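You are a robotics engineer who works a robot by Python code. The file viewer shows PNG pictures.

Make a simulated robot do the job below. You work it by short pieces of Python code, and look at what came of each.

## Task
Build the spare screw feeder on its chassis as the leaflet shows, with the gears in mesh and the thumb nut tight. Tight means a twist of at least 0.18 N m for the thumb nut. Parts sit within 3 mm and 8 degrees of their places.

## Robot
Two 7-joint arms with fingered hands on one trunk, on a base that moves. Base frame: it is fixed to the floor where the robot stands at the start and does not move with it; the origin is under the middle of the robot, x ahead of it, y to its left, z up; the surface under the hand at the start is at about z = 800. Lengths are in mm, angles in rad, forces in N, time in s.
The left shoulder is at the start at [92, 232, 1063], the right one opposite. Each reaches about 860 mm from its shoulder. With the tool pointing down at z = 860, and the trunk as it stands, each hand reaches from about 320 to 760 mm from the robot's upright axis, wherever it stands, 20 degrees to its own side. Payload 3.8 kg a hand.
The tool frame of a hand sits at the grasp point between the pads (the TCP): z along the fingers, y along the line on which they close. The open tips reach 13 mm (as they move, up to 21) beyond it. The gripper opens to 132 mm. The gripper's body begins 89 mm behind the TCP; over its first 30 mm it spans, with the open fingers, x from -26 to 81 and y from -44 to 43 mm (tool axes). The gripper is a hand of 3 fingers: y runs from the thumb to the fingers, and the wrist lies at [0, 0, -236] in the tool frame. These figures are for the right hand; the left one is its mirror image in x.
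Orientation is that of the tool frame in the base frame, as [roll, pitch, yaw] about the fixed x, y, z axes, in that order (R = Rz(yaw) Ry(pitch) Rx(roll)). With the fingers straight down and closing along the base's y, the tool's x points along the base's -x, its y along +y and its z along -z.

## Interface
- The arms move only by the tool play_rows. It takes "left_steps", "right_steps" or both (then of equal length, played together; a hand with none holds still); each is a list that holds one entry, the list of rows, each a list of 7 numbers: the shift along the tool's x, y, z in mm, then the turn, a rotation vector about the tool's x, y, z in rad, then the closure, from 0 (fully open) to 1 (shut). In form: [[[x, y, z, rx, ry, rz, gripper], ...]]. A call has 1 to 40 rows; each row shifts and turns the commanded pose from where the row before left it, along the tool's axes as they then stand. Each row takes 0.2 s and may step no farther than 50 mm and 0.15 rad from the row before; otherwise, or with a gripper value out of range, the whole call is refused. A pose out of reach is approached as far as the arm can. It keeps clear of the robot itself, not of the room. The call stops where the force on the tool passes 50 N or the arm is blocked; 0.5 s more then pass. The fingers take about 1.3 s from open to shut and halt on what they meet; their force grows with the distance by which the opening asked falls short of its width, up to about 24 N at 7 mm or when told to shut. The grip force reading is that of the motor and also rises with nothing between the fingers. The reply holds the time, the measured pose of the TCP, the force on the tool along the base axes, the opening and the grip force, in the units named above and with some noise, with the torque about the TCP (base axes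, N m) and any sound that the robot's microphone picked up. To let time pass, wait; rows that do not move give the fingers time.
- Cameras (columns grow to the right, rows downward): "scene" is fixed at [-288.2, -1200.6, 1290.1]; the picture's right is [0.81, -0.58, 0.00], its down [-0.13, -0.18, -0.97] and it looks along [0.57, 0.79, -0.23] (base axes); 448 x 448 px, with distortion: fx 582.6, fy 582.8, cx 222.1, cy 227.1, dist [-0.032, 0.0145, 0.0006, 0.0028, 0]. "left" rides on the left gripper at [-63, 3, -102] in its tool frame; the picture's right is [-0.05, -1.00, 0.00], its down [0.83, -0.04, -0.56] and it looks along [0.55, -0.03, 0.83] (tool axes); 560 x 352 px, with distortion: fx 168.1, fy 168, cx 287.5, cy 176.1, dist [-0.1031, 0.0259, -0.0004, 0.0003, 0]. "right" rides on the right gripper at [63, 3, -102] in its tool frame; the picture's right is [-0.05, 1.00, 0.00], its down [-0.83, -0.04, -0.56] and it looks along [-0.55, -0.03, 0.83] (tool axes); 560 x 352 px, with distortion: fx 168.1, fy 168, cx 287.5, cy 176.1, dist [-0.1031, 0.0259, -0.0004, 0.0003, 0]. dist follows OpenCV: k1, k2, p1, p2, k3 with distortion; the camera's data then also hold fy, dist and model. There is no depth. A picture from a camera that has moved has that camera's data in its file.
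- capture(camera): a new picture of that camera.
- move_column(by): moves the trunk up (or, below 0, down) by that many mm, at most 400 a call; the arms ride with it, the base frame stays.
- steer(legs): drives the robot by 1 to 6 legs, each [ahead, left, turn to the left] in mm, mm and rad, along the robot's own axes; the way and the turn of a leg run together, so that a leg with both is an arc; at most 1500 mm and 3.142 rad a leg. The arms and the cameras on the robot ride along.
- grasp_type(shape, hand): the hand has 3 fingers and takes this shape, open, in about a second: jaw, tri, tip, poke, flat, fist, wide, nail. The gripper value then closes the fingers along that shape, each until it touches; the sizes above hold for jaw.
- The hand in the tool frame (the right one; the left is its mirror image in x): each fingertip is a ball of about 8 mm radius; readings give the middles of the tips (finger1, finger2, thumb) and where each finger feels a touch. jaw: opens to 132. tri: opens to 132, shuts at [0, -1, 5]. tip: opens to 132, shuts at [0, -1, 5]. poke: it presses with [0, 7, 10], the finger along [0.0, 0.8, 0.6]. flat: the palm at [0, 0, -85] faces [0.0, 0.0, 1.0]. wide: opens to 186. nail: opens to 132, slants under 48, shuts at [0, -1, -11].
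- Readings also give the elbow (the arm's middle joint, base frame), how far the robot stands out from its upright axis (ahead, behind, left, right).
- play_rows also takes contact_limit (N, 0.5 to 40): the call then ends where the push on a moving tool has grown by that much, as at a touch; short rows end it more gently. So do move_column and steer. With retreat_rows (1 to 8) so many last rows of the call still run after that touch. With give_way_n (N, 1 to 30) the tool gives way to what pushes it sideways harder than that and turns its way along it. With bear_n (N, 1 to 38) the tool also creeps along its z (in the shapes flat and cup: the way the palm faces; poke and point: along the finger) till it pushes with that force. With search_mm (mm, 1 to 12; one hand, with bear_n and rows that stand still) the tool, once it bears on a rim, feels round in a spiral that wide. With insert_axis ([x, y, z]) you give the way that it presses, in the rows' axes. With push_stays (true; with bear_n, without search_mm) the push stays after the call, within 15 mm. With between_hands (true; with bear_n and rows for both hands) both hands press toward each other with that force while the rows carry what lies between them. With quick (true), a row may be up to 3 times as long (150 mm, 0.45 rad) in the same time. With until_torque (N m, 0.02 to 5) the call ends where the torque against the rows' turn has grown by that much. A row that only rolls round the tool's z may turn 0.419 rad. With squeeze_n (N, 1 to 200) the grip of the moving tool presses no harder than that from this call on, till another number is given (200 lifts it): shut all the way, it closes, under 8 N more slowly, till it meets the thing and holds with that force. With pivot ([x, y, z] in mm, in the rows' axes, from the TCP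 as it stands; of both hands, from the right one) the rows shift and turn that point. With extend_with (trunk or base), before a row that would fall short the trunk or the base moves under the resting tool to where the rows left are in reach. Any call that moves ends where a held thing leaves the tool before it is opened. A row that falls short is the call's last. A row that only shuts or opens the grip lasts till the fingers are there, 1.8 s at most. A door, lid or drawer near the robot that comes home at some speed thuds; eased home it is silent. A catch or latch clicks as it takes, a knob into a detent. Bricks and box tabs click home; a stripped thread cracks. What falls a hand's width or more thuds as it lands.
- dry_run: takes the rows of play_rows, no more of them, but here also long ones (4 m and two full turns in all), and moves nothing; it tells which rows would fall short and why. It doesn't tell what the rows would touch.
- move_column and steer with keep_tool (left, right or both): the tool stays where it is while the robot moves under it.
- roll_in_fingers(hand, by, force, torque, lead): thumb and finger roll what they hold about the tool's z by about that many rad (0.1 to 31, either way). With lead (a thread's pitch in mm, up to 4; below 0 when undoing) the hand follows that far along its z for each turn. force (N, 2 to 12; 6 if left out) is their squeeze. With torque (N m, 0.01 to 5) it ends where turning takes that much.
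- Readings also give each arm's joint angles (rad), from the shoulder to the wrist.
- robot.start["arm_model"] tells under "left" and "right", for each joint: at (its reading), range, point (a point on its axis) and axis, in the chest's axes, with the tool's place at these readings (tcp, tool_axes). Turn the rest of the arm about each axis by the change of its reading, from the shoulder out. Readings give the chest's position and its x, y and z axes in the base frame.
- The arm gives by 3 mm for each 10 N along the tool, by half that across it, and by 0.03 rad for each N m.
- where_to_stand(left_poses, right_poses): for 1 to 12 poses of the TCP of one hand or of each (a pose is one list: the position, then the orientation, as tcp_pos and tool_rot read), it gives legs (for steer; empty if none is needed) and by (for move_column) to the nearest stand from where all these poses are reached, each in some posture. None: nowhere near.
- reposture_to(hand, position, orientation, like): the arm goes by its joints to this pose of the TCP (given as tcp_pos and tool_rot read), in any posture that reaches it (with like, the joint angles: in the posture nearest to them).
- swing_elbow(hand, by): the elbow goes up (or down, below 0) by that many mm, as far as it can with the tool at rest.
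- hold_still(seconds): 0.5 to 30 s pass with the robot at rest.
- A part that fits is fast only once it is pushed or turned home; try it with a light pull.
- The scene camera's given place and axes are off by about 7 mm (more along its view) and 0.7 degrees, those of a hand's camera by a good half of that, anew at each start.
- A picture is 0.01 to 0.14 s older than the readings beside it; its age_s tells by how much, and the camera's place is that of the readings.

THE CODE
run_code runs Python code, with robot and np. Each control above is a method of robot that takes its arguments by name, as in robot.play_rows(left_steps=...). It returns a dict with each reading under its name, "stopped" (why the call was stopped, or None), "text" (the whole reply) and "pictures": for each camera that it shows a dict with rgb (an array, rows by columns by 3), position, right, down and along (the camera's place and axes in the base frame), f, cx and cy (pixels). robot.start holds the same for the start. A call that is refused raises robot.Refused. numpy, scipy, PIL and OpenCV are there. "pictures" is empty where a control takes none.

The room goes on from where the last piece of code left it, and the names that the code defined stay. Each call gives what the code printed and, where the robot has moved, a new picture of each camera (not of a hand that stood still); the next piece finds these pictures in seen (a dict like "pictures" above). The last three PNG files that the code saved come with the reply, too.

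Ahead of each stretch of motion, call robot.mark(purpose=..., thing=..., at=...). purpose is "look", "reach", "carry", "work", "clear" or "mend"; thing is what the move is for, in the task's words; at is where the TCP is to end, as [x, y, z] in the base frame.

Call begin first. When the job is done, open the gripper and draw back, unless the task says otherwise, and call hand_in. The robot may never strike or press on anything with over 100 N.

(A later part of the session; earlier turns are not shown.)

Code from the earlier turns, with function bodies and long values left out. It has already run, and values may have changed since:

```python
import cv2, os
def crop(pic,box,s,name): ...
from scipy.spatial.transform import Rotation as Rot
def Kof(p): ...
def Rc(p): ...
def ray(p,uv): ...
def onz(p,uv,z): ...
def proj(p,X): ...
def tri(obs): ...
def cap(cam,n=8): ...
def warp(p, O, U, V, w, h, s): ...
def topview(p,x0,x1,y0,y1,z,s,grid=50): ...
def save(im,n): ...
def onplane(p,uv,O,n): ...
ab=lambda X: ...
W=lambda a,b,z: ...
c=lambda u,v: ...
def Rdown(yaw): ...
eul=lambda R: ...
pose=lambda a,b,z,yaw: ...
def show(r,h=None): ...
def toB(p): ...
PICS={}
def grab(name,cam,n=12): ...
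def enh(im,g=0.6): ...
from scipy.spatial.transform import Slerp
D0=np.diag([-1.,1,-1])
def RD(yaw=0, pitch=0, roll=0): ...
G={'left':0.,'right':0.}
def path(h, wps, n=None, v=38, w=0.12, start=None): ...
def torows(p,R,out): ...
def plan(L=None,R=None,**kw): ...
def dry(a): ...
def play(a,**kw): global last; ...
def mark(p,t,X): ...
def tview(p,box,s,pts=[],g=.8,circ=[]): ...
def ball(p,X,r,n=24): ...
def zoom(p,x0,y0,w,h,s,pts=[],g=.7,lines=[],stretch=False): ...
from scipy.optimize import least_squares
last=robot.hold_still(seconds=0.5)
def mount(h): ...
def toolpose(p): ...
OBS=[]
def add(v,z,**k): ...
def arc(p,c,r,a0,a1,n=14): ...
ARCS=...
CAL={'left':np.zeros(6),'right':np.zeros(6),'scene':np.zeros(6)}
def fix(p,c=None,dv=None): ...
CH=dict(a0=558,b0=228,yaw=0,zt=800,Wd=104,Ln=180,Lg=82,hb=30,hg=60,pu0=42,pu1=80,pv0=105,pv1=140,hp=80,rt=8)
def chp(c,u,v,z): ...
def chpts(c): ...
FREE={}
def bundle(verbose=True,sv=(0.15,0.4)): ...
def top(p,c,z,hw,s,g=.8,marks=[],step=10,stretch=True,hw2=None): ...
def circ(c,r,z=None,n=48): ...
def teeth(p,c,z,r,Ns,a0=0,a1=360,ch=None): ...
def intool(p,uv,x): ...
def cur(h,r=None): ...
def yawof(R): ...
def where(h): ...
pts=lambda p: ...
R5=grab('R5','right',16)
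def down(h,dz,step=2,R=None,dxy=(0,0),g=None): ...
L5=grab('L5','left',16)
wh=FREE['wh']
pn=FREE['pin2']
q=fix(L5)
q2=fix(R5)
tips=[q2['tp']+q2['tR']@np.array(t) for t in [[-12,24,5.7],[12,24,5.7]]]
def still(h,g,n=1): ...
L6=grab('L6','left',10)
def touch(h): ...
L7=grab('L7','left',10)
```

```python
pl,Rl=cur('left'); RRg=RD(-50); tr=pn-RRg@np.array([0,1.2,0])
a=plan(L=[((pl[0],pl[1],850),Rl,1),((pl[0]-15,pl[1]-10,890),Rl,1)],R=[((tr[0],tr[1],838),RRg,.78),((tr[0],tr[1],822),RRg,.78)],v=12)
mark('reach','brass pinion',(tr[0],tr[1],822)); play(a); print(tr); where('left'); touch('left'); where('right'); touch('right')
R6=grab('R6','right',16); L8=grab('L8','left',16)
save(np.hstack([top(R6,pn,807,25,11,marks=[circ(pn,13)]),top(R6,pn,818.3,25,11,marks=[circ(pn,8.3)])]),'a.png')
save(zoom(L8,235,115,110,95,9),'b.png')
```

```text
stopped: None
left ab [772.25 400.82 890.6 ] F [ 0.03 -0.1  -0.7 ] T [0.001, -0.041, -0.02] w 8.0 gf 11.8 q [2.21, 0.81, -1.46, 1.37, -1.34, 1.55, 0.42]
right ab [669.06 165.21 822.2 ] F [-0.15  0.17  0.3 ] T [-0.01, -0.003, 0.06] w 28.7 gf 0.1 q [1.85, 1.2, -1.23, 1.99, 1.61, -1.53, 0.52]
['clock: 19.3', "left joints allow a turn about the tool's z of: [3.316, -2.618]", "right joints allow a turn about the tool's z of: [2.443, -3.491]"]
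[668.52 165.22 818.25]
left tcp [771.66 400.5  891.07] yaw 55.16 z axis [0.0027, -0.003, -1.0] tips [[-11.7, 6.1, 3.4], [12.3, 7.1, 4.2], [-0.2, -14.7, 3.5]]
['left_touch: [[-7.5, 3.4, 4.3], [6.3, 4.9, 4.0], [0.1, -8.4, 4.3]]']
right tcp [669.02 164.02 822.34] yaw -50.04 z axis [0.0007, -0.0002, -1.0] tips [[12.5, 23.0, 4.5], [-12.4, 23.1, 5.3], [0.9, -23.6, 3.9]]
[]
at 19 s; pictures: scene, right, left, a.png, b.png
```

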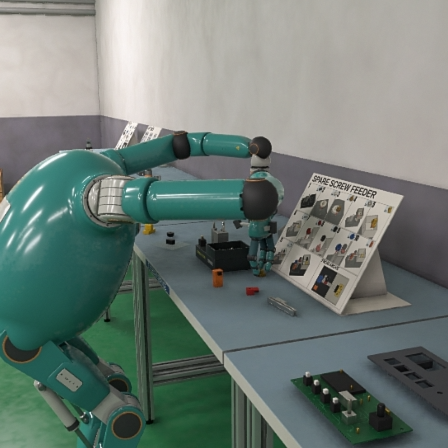

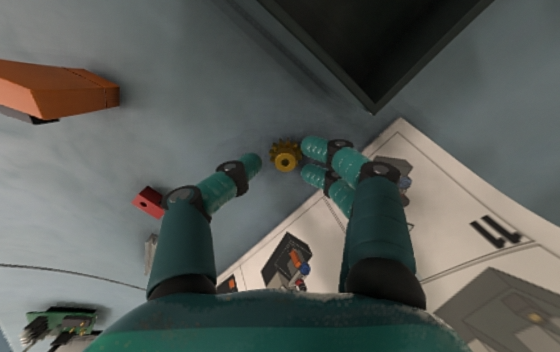

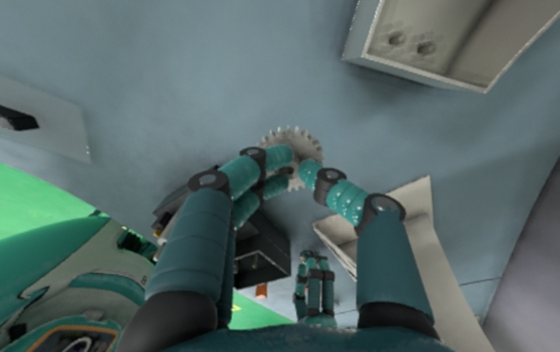

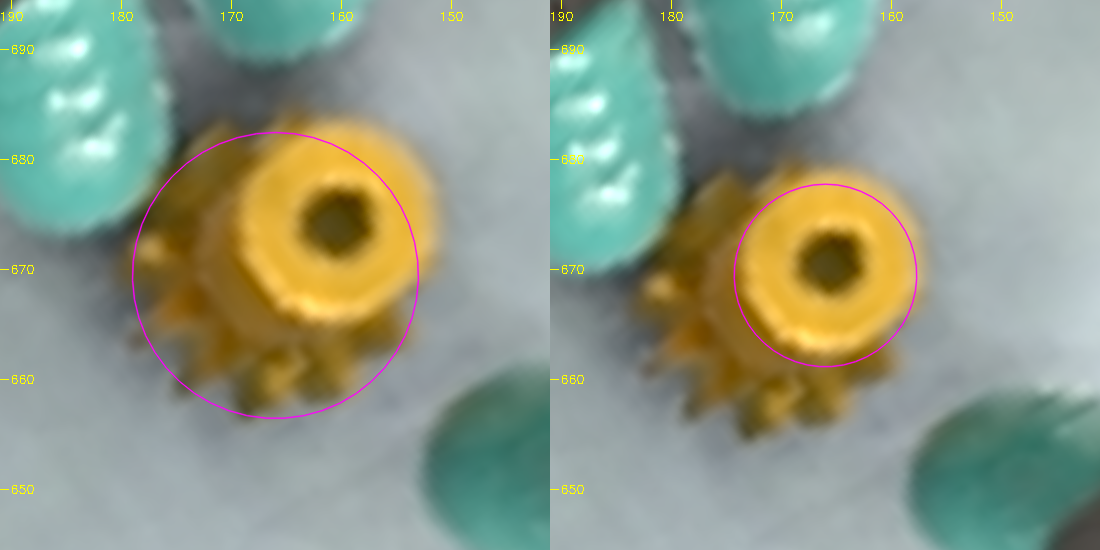

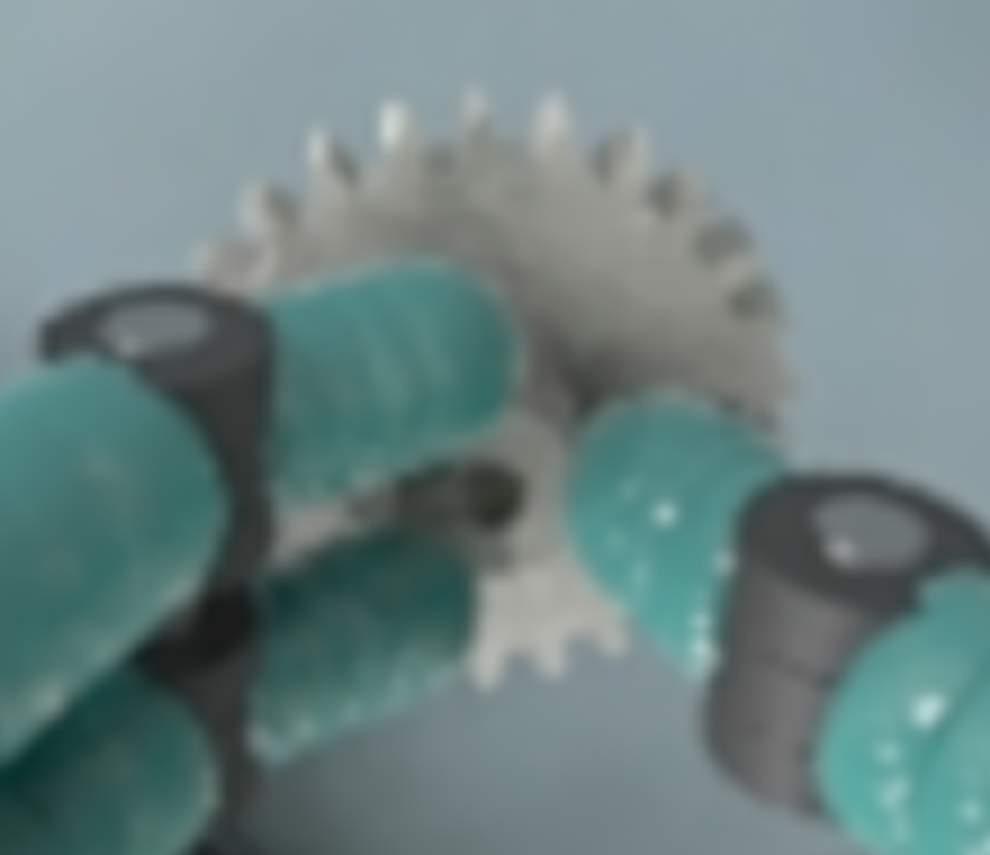

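```python
mark('reach','brass pinion',(668.5,165,821.5))
play({'right':[[0.9,0.4,0.8,0,0,0,.8],[0,0,0,0,0,0,1]]},squeeze_n=12); where('right'); touch('right')
R7=grab('R7','right',16); save(zoom(R7,235,115,110,95,9),'a.png')
```

```text
stopped: None
right ab [669.75 167.17 822.6 ] F [0.35 0.62 2.  ] T [0.017, 0.015, 0.02] w 8.5 gf 12.2 q [1.85, 1.19, -1.23, 1.99, 1.61, -1.53, 0.53]
['clock: 21.2', "right joints allow a turn about the tool's z of: [2.443, -3.491]"]
right tcp [669.03 166.13 821.69] yaw -50.05 z axis [0.0035, 0.0009, -1.0] tips [[12.5, 8.3, 2.6], [-11.7, 11.8, 5.2], [0.1, -11.2, 2.6]]
['right_touch: [[6.1, 6.1, 4.2], [-8.4, 8.0, 6.4], [-1.1, -5.0, 3.9]]']
at 21 s; pictures: scene, right, a.png
```

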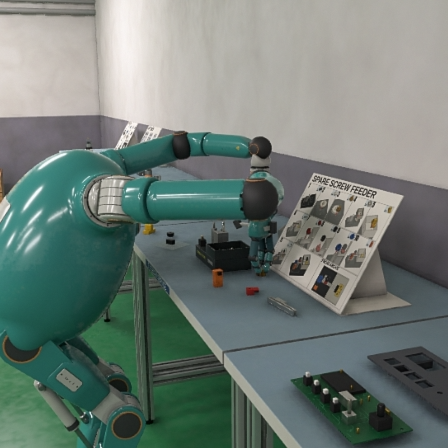

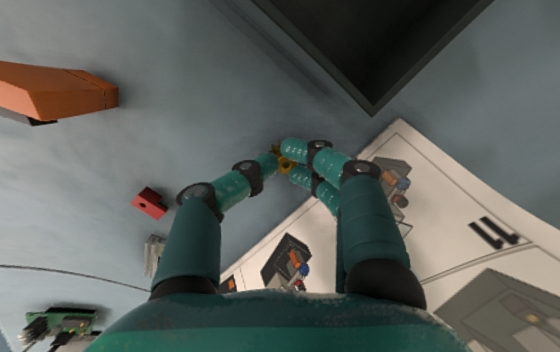

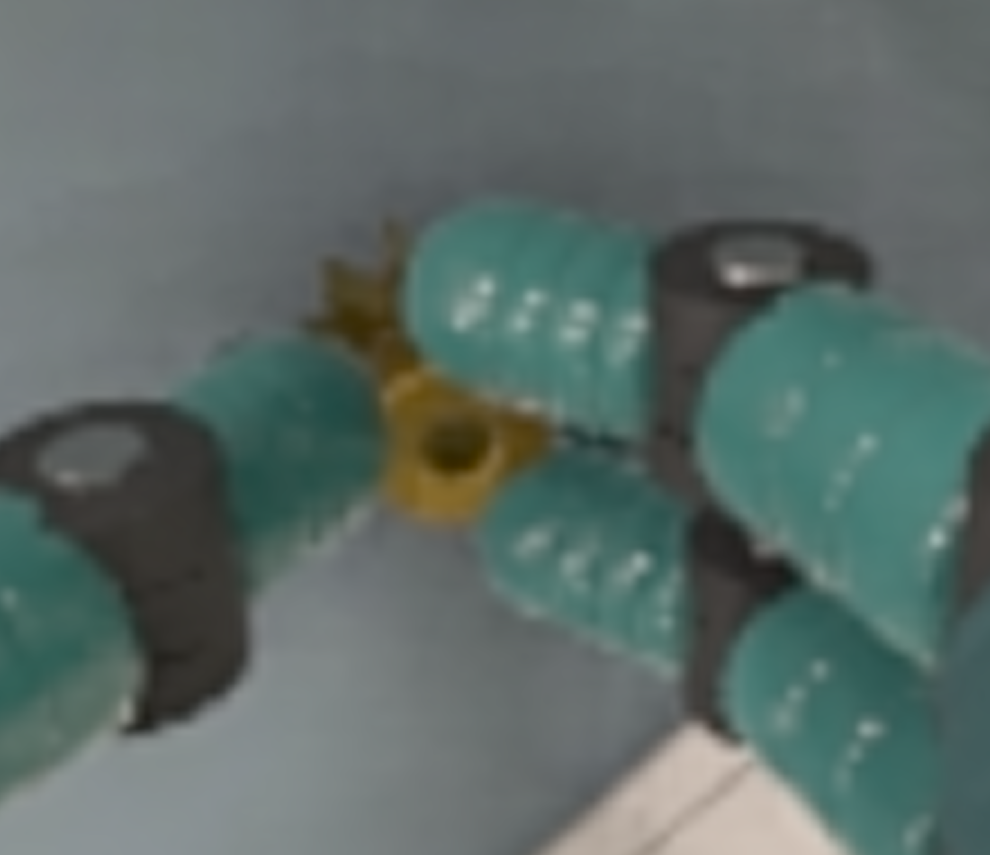

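```python
def tool_pic(p):
    # picture with camera expressed in a frame at the TCP whose axes are those of bench for yaw 0 (x=-tool x, y=tool y, z=-tool z)
    q=fix(p); T=q['tR']@D0; o=dict(p); o.pop('tp',None)
    o['position']=T.T@(q['position']-q['tp'])
    for k in ['right','down','along']: o[k]=T.T@q[k]
    o['cam']='none'; o['tp']=np.zeros(3); o['tR']=D0; return o
CAL['none']=np.zeros(6)
T8=tool_pic(L8)
for z in [-2,-3,-4]: print(z,onz(T8,(235+488/9,115+497/9),z))
s2=FREE['s2']; pr,Rr=cur('right'); pl,Rl=cur('left')
a=plan(R=[((pr[0],pr[1]-2,845),Rr,1),((612,112,890),RD(-8),1)],v=26)
mark('carry','brass pinion',(612,112,890)); play(a); where('right'); touch('right')
R8=grab('R8','right',16)
a=plan(L=[((705,312,900),RD(55),1),((s2[0],s2[1],894),RD(55),1)],v=36)
mark('carry','white gear',(s2[0],s2[1],894)); play(a); where('left'); touch('left')
L9=grab('L9','left',16); R9=grab('R9','right',16)
T9=tool_pic(L9)
save(np.hstack([top(T9,(0,0),-13.5,35,8,marks=[circ((0,0,0),28)]),top(tool_pic(R8),(0,0),-14,25,11.2,marks=[circ((1.3,3,0),13)])]),'a.png')
```

```text
-2 [ 1.09 -0.63 -2.  ]
-3 [ 0.47 -0.68 -3.  ]
-4 [-0.15 -0.74 -4.  ]
stopped: None
right ab [612.68 113.01 888.2 ] F [-0.28 -0.49 -0.2 ] T [-0.025, 0.014, 0.02] w 7.8 gf 12.0 q [1.87, 1.44, -1.09, 2.2, 1.78, -1.63, -0.22]
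['clock: 23.5', "right joints allow a turn about the tool's z of: [3.142, -2.793]"]
right tcp [613.51 112.69 891.18] yaw -8.11 z axis [-0.0015, -0.0053, -1.0] tips [[12.4, 8.0, 3.8], [-11.7, 11.8, 5.2], [0.1, -11.2, 2.6]]
['right_touch: [[6.0, 5.8, 4.3], [-8.1, 7.4, 5.2], [-1.9, -4.5, 4.3]]']
stopped: None
left ab [624.67 267.31 893.6 ] F [-0.07 -0.12 -0.3 ] T [-0.039, -0.011, 0.0] w 7.4 gf 12.2 q [2.31, 0.59, -1.43, 1.68, -1.31, 1.48, 0.96]
['clock: 25.3', "left joints allow a turn about the tool's z of: [4.014, -2.443]"]
left tcp [623.69 267.6  892.38] yaw 54.72 z axis [0.0048, 0.0011, -1.0] tips [[-12.0, 5.1, 4.4], [11.7, 6.7, 4.4], [-0.2, -15.4, 3.5]]
['left_touch: [[-7.1, 1.2, 5.6], [5.7, 3.4, 5.0], [0.4, -9.0, 4.5]]']
at 25 s; pictures: scene, right, left, a.png
```

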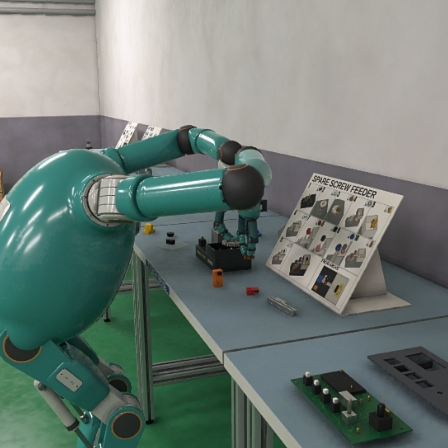

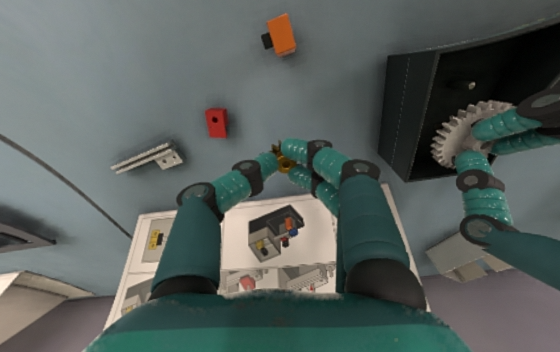

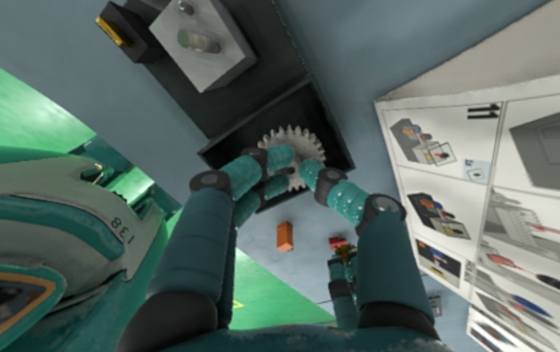

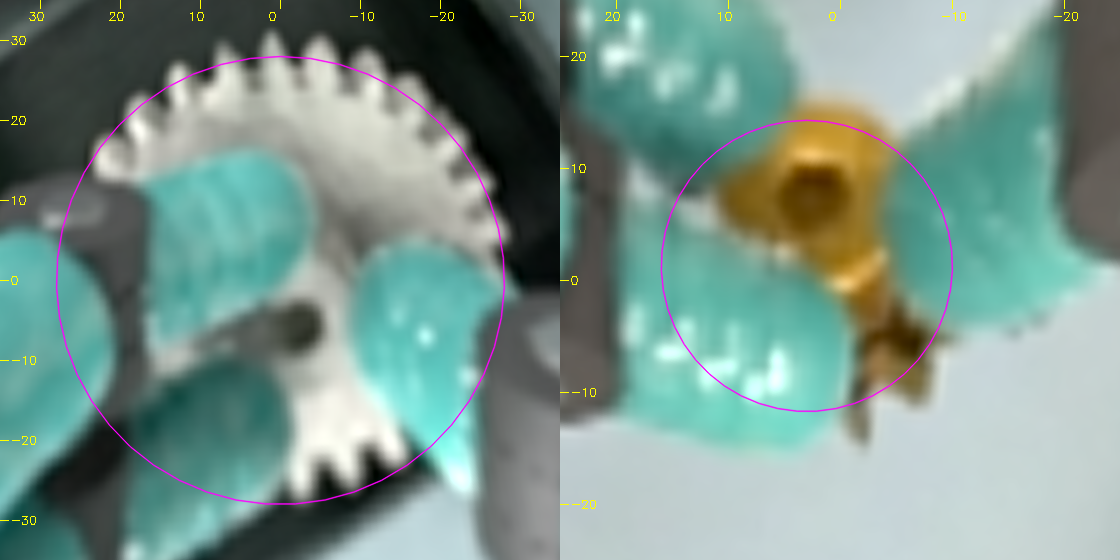

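```python
cp=chpts(CH)
def box(p,ns): return proj(fix(p),np.array([cp[n] for n in ns]))
def seg(p,A,B,n=8): return proj(fix(p),np.linspace(A,B,n))
def chl(p):
    cp=chpts(CH); L=[]
    for k in 'gp':
        o=['FR','FL','BL','BR']
        for i in range(4): L.append(seg(p,cp[k+o[i]],cp[k+o[(i+1)%4]]))
    return L
save(zoom(R8,380,20,180,170,7,proj(fix(R8),[FREE['s1'],FREE['s2']]),lines=chl(R8)),'a.png')
q=fix(L9); gc=q['tp']+q['tR']@np.array([-1,-1.5,13.5])
save(zoom(R9,415,70,130,125,9,proj(fix(R9),[FREE['s1'],FREE['s2']]),lines=[proj(fix(R9),circ(gc,28)),proj(fix(R9),circ(gc-[0,0,6],28))]),'b.png')
save(zoom(L9,80,0,290,220,5,lines=chl(L9)+[proj(q,circ(gc,28))]),'c.png')
```

```text
at 25 s; pictures: a.png, b.png, c.png
```

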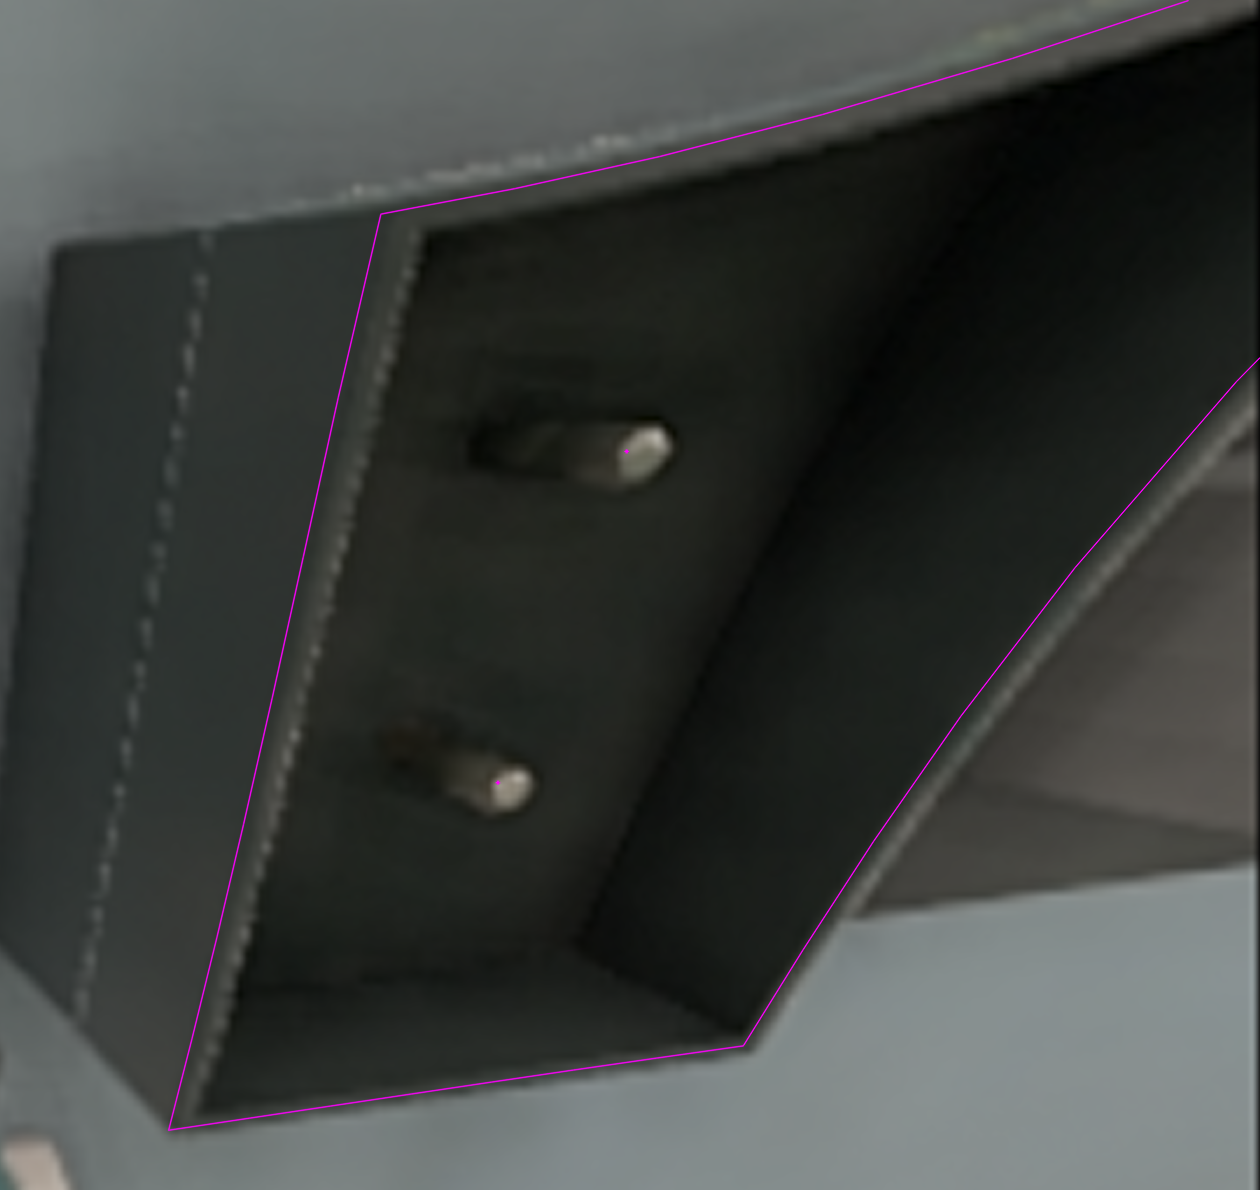

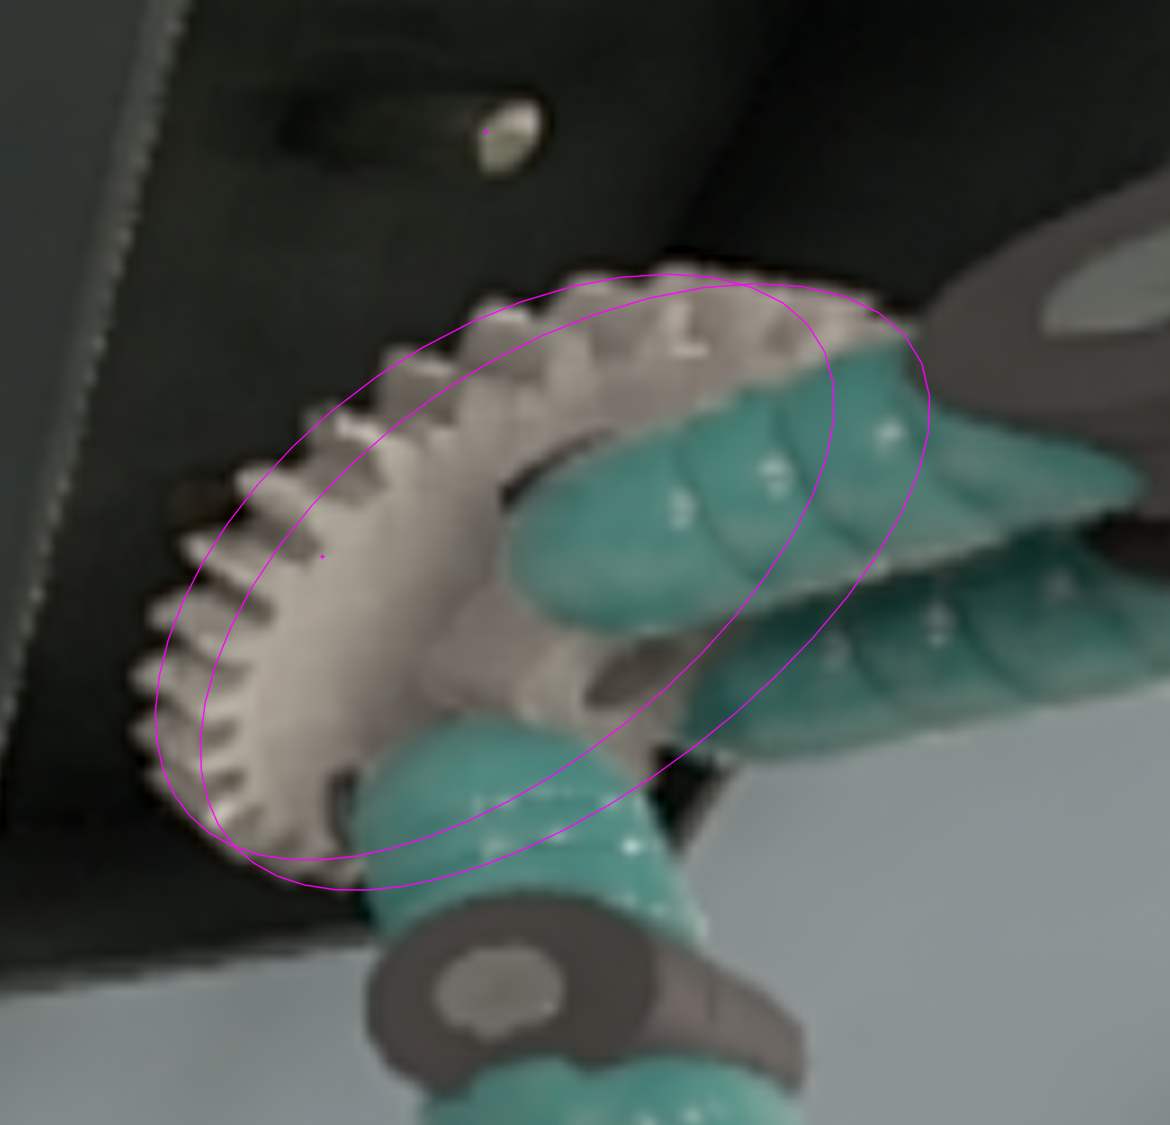

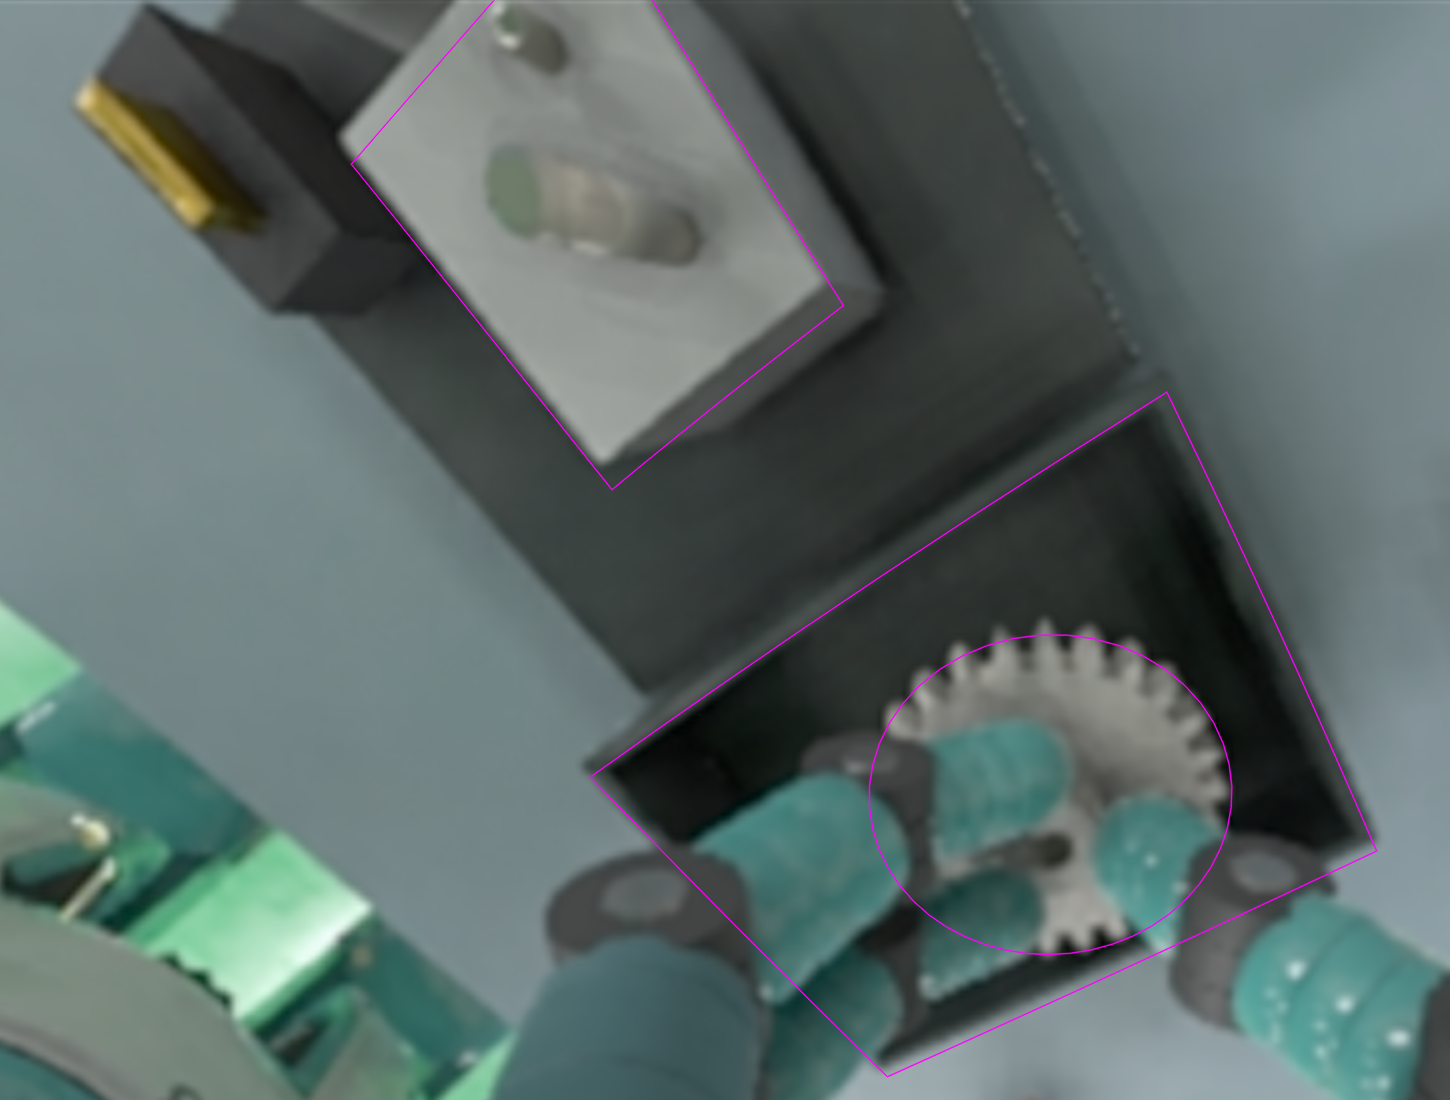

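```python
def sheet(p,items,hw=14,s=11,cols=4,g=.6):
    tiles=[]; org={}
    for n,uv in items.items():
        x0,y0=int(round(uv[0]))-hw,int(round(uv[1]))-hw; t=zoom(p,x0,y0,2*hw,2*hw,s,g=g,stretch=True)
        cv2.putText(t,n,(4,14),0,.5,(255,255,0),1); cv2.rectangle(t,(0,0),(t.shape[1]-1,t.shape[0]-1),(255,255,255),1)
        i=len(tiles); org[n]=(x0-(i%cols)*2*hw,y0-(i//cols)*2*hw,s); tiles.append(t)
    while len(tiles)%cols: tiles.append(np.zeros_like(tiles[0]))
    return np.vstack([np.hstack(tiles[i:i+cols]) for i in range(0,len(tiles),cols)]),org
z5=lambda x,y:(80+x/5,y/5)
im,O9=sheet(L9,dict(pFL=z5(338,137),pFR=z5(603,465),pBR=z5(829,280),gFL=z5(584,766),gBL=z5(1163,372),gBR=z5(1372,840),gFR=z5(880,1065),stud=z5(513,192),studb=z5(670,235),dow=z5(520,70),blade1=z5(88,100),blade2=z5(200,215))); save(im,'a.png')
z7=lambda x,y:(380+x/7,20+y/7)
im,O8=sheet(R8,dict(bFR=z7(52,246),tFR=z7(208,230),gFR=z7(385,205),gBR=z7(170,1135),gBL=z7(755,1050),s1=z7(647,451),s2=z7(511,789),red=(214,118))); save(im,'b.png')
```

```text
at 25 s; pictures: a.png, b.png
```

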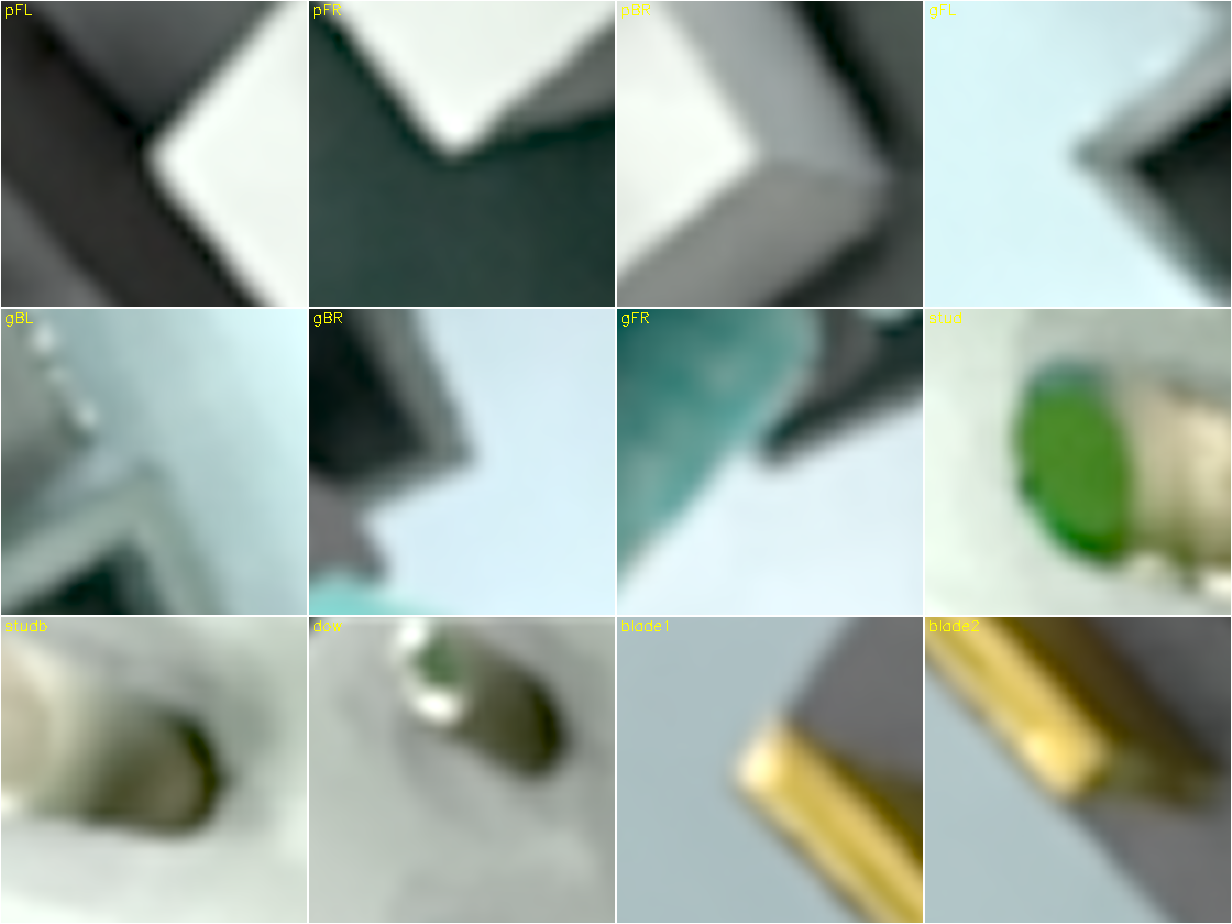

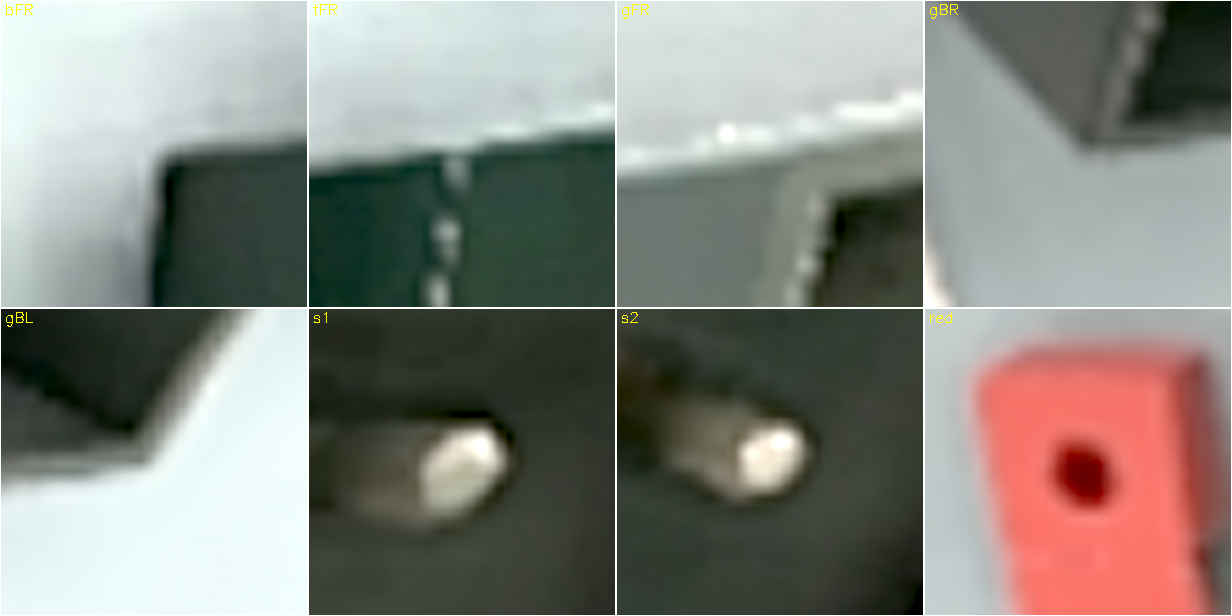

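```python
def adds(v,org,**k):
    for n,q in k.items(): add(v,org[n],**{n:q})
adds('L9',O9,pFL=(143,158),pFR=(456,163),pBR=(764,157),gFL=(1069,154),gBL=(152,462),gBR=(478,463),stud=(1072,460),dow=(437,660))
adds('R8',O8,bFR=(163,153),tFR=(459,152),gFR=(783,152),gBR=(1090,153),gBL=(155,463),s1=(464,468),s2=(771,459),red=(1083,473))
add('R1',(250,55,8),stud=(868,566),dow=(918,520)); add('L1',(335,45,9),stud=(703,362)); add('S1',(185,210,11),stud=(413,125))
DV={}
def bundle(verbose=True,sv=(1.0,2.0),show_views=True):
    cp=chpts(CH); names=sorted({n for v,n,q in OBS if n not in cp}); names=[n for n in names if sum(o[1]==n for o in OBS)>1]
    for n in names:
        if n not in FREE: FREE[n]=tri([(fix(PICS[v]),q) for v,m,q in OBS if m==n])[0]
    views=sorted({v for v,n,q in OBS if PICS[v]['cam']!='scene'}); ck=list(CH)
    x0=np.r_[CAL['left'],CAL['right'],CAL['scene'],[CH[k] for k in ck],np.concatenate([FREE[n] for n in names]),np.concatenate([DV.get(v,np.zeros(6)) for v in views])]
    def un(x):
        cal={'left':x[:6],'right':x[6:12],'scene':x[12:18]}; c=dict(zip(ck,x[18:18+len(ck)])); i=18+len(ck)
        fr={n:x[i+3*j:i+3*j+3] for j,n in enumerate(names)}; i+=3*len(names)
        return cal,c,fr,{v:x[i+6*j:i+6*j+6] for j,v in enumerate(views)}
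    use=sorted([o for o in OBS if o[1] in cp or o[1] in names],key=lambda o:o[0]); allv=sorted({o[0] for o in use})
    grp={v:[o for o in use if o[0]==v] for v in allv}; uvs={v:np.array([o[2] for o in grp[v]]) for v in allv}
    rays=[]
    for v,t,pts in ARCS:
        p=fix(PICS[v],np.zeros(6),np.zeros(6)); rays.append(ray(p,pts)@p['tR'])
    def res(x,parts=False):
        cal,c,fr,dv=un(x); P_={**chpts(c),**fr}
        r1=np.vstack([proj(fix(PICS[v],cal[PICS[v]['cam']],dv.get(v,np.zeros(6))),np.array([P_[o[1]] for o in grp[v]]))-uvs[v] for v in allv]); r2=[]
        for (v,t,pts),d in zip(ARCS,rays):
            h=PICS[v]['cam']; X=np.array(t)-mount(h)[0]-cal[h][:3]
            r2.append(np.linalg.norm(np.cross(d@Rot.from_rotvec(cal[h][3:]/1000).as_matrix().T,X),axis=1)-c['rt'])
        if parts: return r1,r2
        pri=[cal[h]/np.array([3,3,3,5,5,5]) for h in ['left','right']]+[cal['scene']/np.array([8,8,8,9,9,9])]+[d/np.array([sv[0]]*3+[sv[1]]*3) for d in dv.values()]
        return np.r_[r1.ravel()/.35,np.concatenate(r2)/1.2,np.concatenate(pri)]
    s=least_squares(res,x0,loss='soft_l1',f_scale=2,x_scale=1.,max_nfev=25)
    cal,c,fr,dv=un(s.x); CAL.update(cal); CH.update(c); FREE.update(fr); DV.update(dv)
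    for v in dv: PICS[v]['dv']=dv[v]
    sd=np.sqrt(np.diag(np.linalg.pinv(s.jac.T@s.jac))); scal,sc,sfr,_=un(sd)
    if verbose:
        r1,r2=res(s.x,True)
        print('cost',s.cost,'rms',np.sqrt(np.mean(np.square(r1))))
        for h in cal: print(h,cal[h],'+-',scal[h])
        print({k:round(float(v),2) for k,v in c.items()})
        for n in names: print(n,fr[n],'+-',sfr[n])
        print('big',[(v,n,r.round(1).tolist()) for (v,n,q),r in zip(use,r1) if np.linalg.norm(r)>.8])
        if show_views:
            for v in views: print(v,dv[v],'reading-cam',PICS[v]['tcp']-PICS[v]['tp'])
def fix(p,c=None,dv=None):
    c=CAL[p['cam']] if c is None else c
    dv=p.get('dv') if dv is None else dv
    R=Rc(p)
    if p['cam'] in('scene','none'): B=np.eye(3)
    else:
        if 'tp' not in p: p['tp'],p['tR']=toolpose(p)
        B=p['tR']
    q=dict(p); q['position']=p['position']+B@c[:3]
    R2_=R@Rot.from_rotvec(B@c[3:]/1000).as_matrix().T
    if dv is not None and p['cam'] in('left','right'):
        Q=Rot.from_rotvec(dv[3:]/1000).as_matrix()
        q['position']=p['tp']+dv[:3]+Q@(q['position']-p['tp']); R2_=R2_@Q.T; q['tp']=p['tp']+dv[:3]; q['tR']=Q@p['tR']
    q['right'],q['down'],q['along']=R2_; q['dv']=None
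    return q
import time; t0=time.time(); bundle(); print(time.time()-t0)
```

```text
cost 83.83540667590168 rms 0.29176053006220104
left [-1.01  1.1   2.67  5.36  0.62  2.02] +- [0.45 0.4  0.62 2.29 2.35 1.97]
right [-1.29  4.36 -4.77  2.42 -2.25  0.81] +- [0.43 0.4  0.65 2.31 2.08 2.02]
scene [ -6.64 -10.07   4.84   5.77   9.93  -6.32] +- [5.32 6.04 5.79 3.21 4.52 2.72]
{'a0': 559.45, 'b0': 227.38, 'yaw': -1.16, 'zt': 803.2, 'Wd': 108.5, 'Ln': 187.8, 'Lg': 83.78, 'hb': 35.6, 'hg': 64.23, 'pu0': 45.97, 'pu1': 80.27, 'pv0': 111.77, 'pv1': 149.04, 'hp': 83.98, 'rt': 7.83}
dow [631.48 368.5  892.93] +- [0.53 0.73 1.28]
pin [626.7   94.8  818.25] +- [0.7  0.66 1.19]
pin2 [669.83 166.   817.21] +- [0.61 0.85 1.11]
post [616.53 395.89 908.45] +- [0.59 0.68 0.98]
red [584.98  40.36 814.52] +- [0.64 0.83 1.27]
rh1 [620.73 -39.58 807.3 ] +- [1.08 2.23 2.35]
rh2 [622.06 -56.35 808.42] +- [1.13 2.51 2.4 ]
s1 [587.42 267.02 859.72] +- [0.48 0.59 0.79]
s2 [625.97 266.03 859.34] +- [0.5  0.54 0.77]
stud [631.09 349.95 919.14] +- [0.49 0.55 0.84]
wh [783.4  411.24 816.71] +- [0.61 0.64 0.95]
big [('R4b', 'bBR', [-0.4, 1.4]), ('S1', 'gFL', [-1.0, -0.5])]
L1 [ 0.33  0.14  0.73 -0.62 -0.03 -0.11] reading-cam [ 0.64 -0.63  0.74]
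L3 [-0.38 -0.71 -0.43 -0.73  0.16  0.52] reading-cam [ 0.13 -0.68 -0.12]
L5 [ 0.05 -0.53  0.34  0.73  0.37  1.14] reading-cam [-0.09 -1.8   0.27]
L9 [-0.16 -1.32  0.13  0.21  0.05 -0.15] reading-cam [ 0.98 -0.3   1.22]
R1 [-0.5   1.76 -0.21  0.9  -0.62 -0.6 ] reading-cam [-1.14  0.3  -0.53]
R3 [ 0.43  0.41  0.55 -0.8   0.12 -1.4 ] reading-cam [ 0.21 -0.4   1.1 ]
R4b [-0.36 -0.49 -0.46  0.76  0.99  1.44] reading-cam [-0.99 -0.27  0.37]
R5 [ 0.24  0.8   0.28 -0.16 -0.12  0.1 ] reading-cam [ 1.54  0.13 -0.16]
R8 [ 0.46  0.29 -1.07 -1.73 -0.16  0.12] reading-cam [-0.83  0.32 -2.98]
5.288749694824219
at 25 s; pictures: none, as the robot has not moved
```

```python
T9=tool_pic(L9); tt=teeth(T9,(0.7,-0.8),-13.5,25.8,[26],-75,50); print(tt,teeth(T9,(0.7,-0.8),-13.5,25.8,[26],175,215))
gph=tt[0][2]
yw=(0.5-gph)%13.846; yw+=13.846*round((53-yw)/13.846); print('yaw',yw)
def seq(h,start,pts,g=None):
    return {h:torows(start[0],start[1],[(np.array(p,float),R,G[h] if g is None else g) for p,R in pts])}
q=fix(L9); st=(q['tp'],q['tR']); Rg=RD(yw); s2=FREE['s2']; t=s2-Rg@np.array([-0.5,-1.0,0]); print(st[0],t)
sl=Slerp([0,1],Rot.from_matrix([st[1],Rg]))
zs=[889,885]+list(np.arange(882.5,857,-2.5))
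pts=[((st[0][0]+(t[0]-st[0][0])*min(1,(i+1)/2),st[0][1]+(t[1]-st[0][1])*min(1,(i+1)/2),z),sl(min(1,(i+1)/2)).as_matrix()) for i,z in enumerate(zs)]
mark('carry','white gear',(t[0],t[1],858.5))
play(seq('left',st,pts),contact_limit=4); where('left'); touch('left')
```

```text
[(26, 15.31, 3.54)] [(26, 22.44, 3.43)]
yaw 52.343999999999994
[623.53 266.28 892.51] [624.88 266.25 859.34]
stopped: stopped in row 6 (left hand): the force on the tool changed by as much as was asked; the commanded pose now lies on the row's line, as far along as the tool got
left ab [627.22 265.64 882.3 ] F [ 0.27 -0.96  0.2 ] T [-0.004, -0.022, 0.01] w 6.6 gf 12.4 q [2.29, 0.58, -1.44, 1.67, -1.32, 1.48, 0.92]
['clock: 27.1', "left joints allow a turn about the tool's z of: [3.84, -2.618]", "stopped in row 6 (left hand): the force on the tool changed by as much as was asked; the commanded pose now lies on the row's line, as far along as the tool got"]
left tcp [625.8  266.63 881.92] yaw 52.55 z axis [-0.0062, 0.002, -1.0] tips [[-12.0, 5.1, 4.4], [11.9, 7.3, 4.8], [-0.4, -14.9, 4.4]]
['left_touch: [[-7.0, 1.2, 5.0], [6.6, 3.9, 5.1], [0.4, -8.7, 5.6]]']
at 27 s; pictures: scene, left
```

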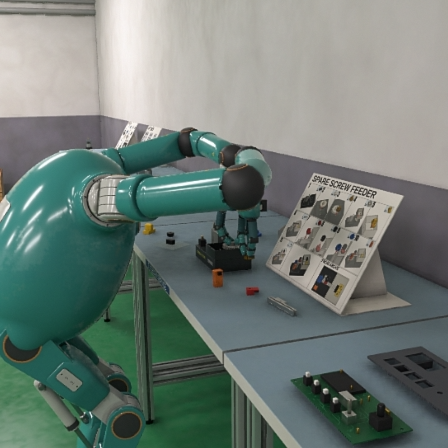

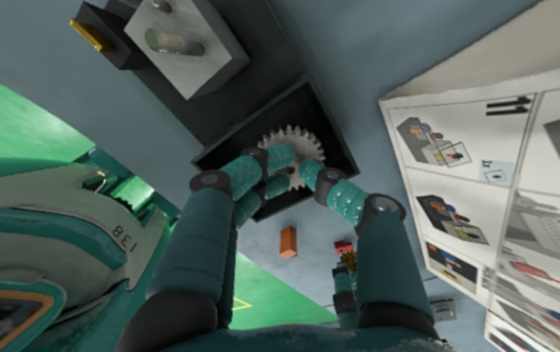

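```python
def allpts(): return {**chpts(CH),**FREE}
def match(p,ref,X,hw=7,sr=7,up=4):
    q=fix(p); qr=fix(ref); c=proj(q,X)[0]
    g=np.arange(-hw*up,hw*up+1)/up; uu,vv=np.meshgrid(c[0]+g,c[1]+g)
    if not(hw+sr<c[0]<560-hw-sr and hw+1<c[1]<352-hw): return None,0
    Pw=onz(q,np.c_[uu.ravel(),vv.ravel()],X[2]); m=proj(qr,Pw)
    gray=lambda f:np.sqrt(np.clip(f.mean(2),0,None)).astype(np.float32)
    T=cv2.remap(gray(ref['rgbf']),m[:,0].reshape(uu.shape).astype(np.float32),m[:,1].reshape(uu.shape).astype(np.float32),cv2.INTER_CUBIC,borderMode=cv2.BORDER_REPLICATE)
    g2=np.arange(-(hw+sr)*up,(hw+sr)*up+1)/up; u2,v2=np.meshgrid(c[0]+g2,c[1]+g2)
    I=cv2.remap(gray(p['rgbf']),u2.astype(np.float32),v2.astype(np.float32),cv2.INTER_CUBIC,borderMode=cv2.BORDER_REPLICATE)
    r=cv2.matchTemplate(I,T,cv2.TM_CCOEFF_NORMED); iy,ix=np.unravel_index(r.argmax(),r.shape)
    return c+np.array([ix/up-sr,iy/up-sr]),float(r.max())
def pnp(p,obs,sv=(1.5,2.5),verbose=True):
    X=np.array([o[0] for o in obs]); uv=np.array([o[1] for o in obs])
    f=lambda d:np.r_[((proj(fix(p,None,d),X)-uv)/.35).ravel(),d/np.array([sv[0]]*3+[sv[1]]*3)]
    s=least_squares(f,np.zeros(6),loss='soft_l1',f_scale=2); p['dv']=s.x; q=fix(p)
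    if verbose: print('dv',s.x,'res',(s.fun[:-6].reshape(-1,2)*.35).round(1).tolist(),'\n tcp',q['tp'],'yaw %.2f'%yawof(q['tR']),np.round(q['tR'][:,2],4).tolist())
    return q['tp'],q['tR']
def reloc(p,ref,names,thr=.85,**k):
    A=allpts(); obs=[]; sc=[]
    for n in names:
        uv,s=match(p,ref,A[n],**k); sc.append((n,round(s,2)))
        if s>thr: obs.append((A[n],uv))
    print(sc); return pnp(p,obs)
L10=grab('L10','left',12); R10=grab('R10','right',12)
st=reloc(L10,L9,['pFL','pFR','pBR','gFL','gBL','gBR','stud'])
T10=tool_pic(L10)
print('bore',st[0]+st[1]@np.array([-.5,-1,20]),'shaft',FREE['s2'])
save(np.hstack([top(T9,(0,0),-13.5,35,8,marks=[circ((.7,-.8,0),28)]),top(T10,(0,0),-13.5,35,8,marks=[circ((.7,-.8,0),28)])]),'a.png')
reloc(R10,R8,['bFR','tFR','gFR','gBR','s1','red'])
q=fix(R10); gc=st[0]+st[1]@np.array([-.5,-1,14])
save(zoom(R10,400,70,130,125,9,proj(q,[FREE['s1'],FREE['s2']]),lines=[proj(q,circ(gc,28)),proj(q,circ(gc-[0,0,6],28)),proj(q,circ(gc+[0,0,10.5],3))]),'b.png')
```

```text
[('pFL', 0.99), ('pFR', 0.99), ('pBR', 0.98), ('gFL', 0.99), ('gBL', 0.92), ('gBR', 1.0), ('stud', 0.98)]
dv [-1.23 -1.06 -0.66  0.89 -0.15  0.62] res [[-0.1, -0.2], [0.1, 0.1], [0.1, -0.1], [0.5, 0.1], [-0.5, -0.1], [-0.0, 0.2], [0.0, 0.1]] 
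 tcp [624.58 265.58 881.27] yaw 52.59 [-0.0061, 0.0029, -1.0]
bore [625.55 265.42 861.26] shaft [625.97 266.03 859.34]
[('bFR', 1.0), ('tFR', 0.98), ('gFR', 0.98), ('gBR', 1.0), ('s1', 0.96), ('red', 0.99)]
dv [ 0.51  0.14 -1.23 -0.49  0.24  0.41] res [[0.1, -0.1], [-0.3, 0.0], [0.2, 0.0], [-0.1, -0.1], [-0.0, 0.0], [0.1, 0.1]] 
 tcp [613.62 112.79 890.31] yaw -8.11 [-0.0024, -0.006, -1.0]
at 27 s; pictures: a.png, b.png
```

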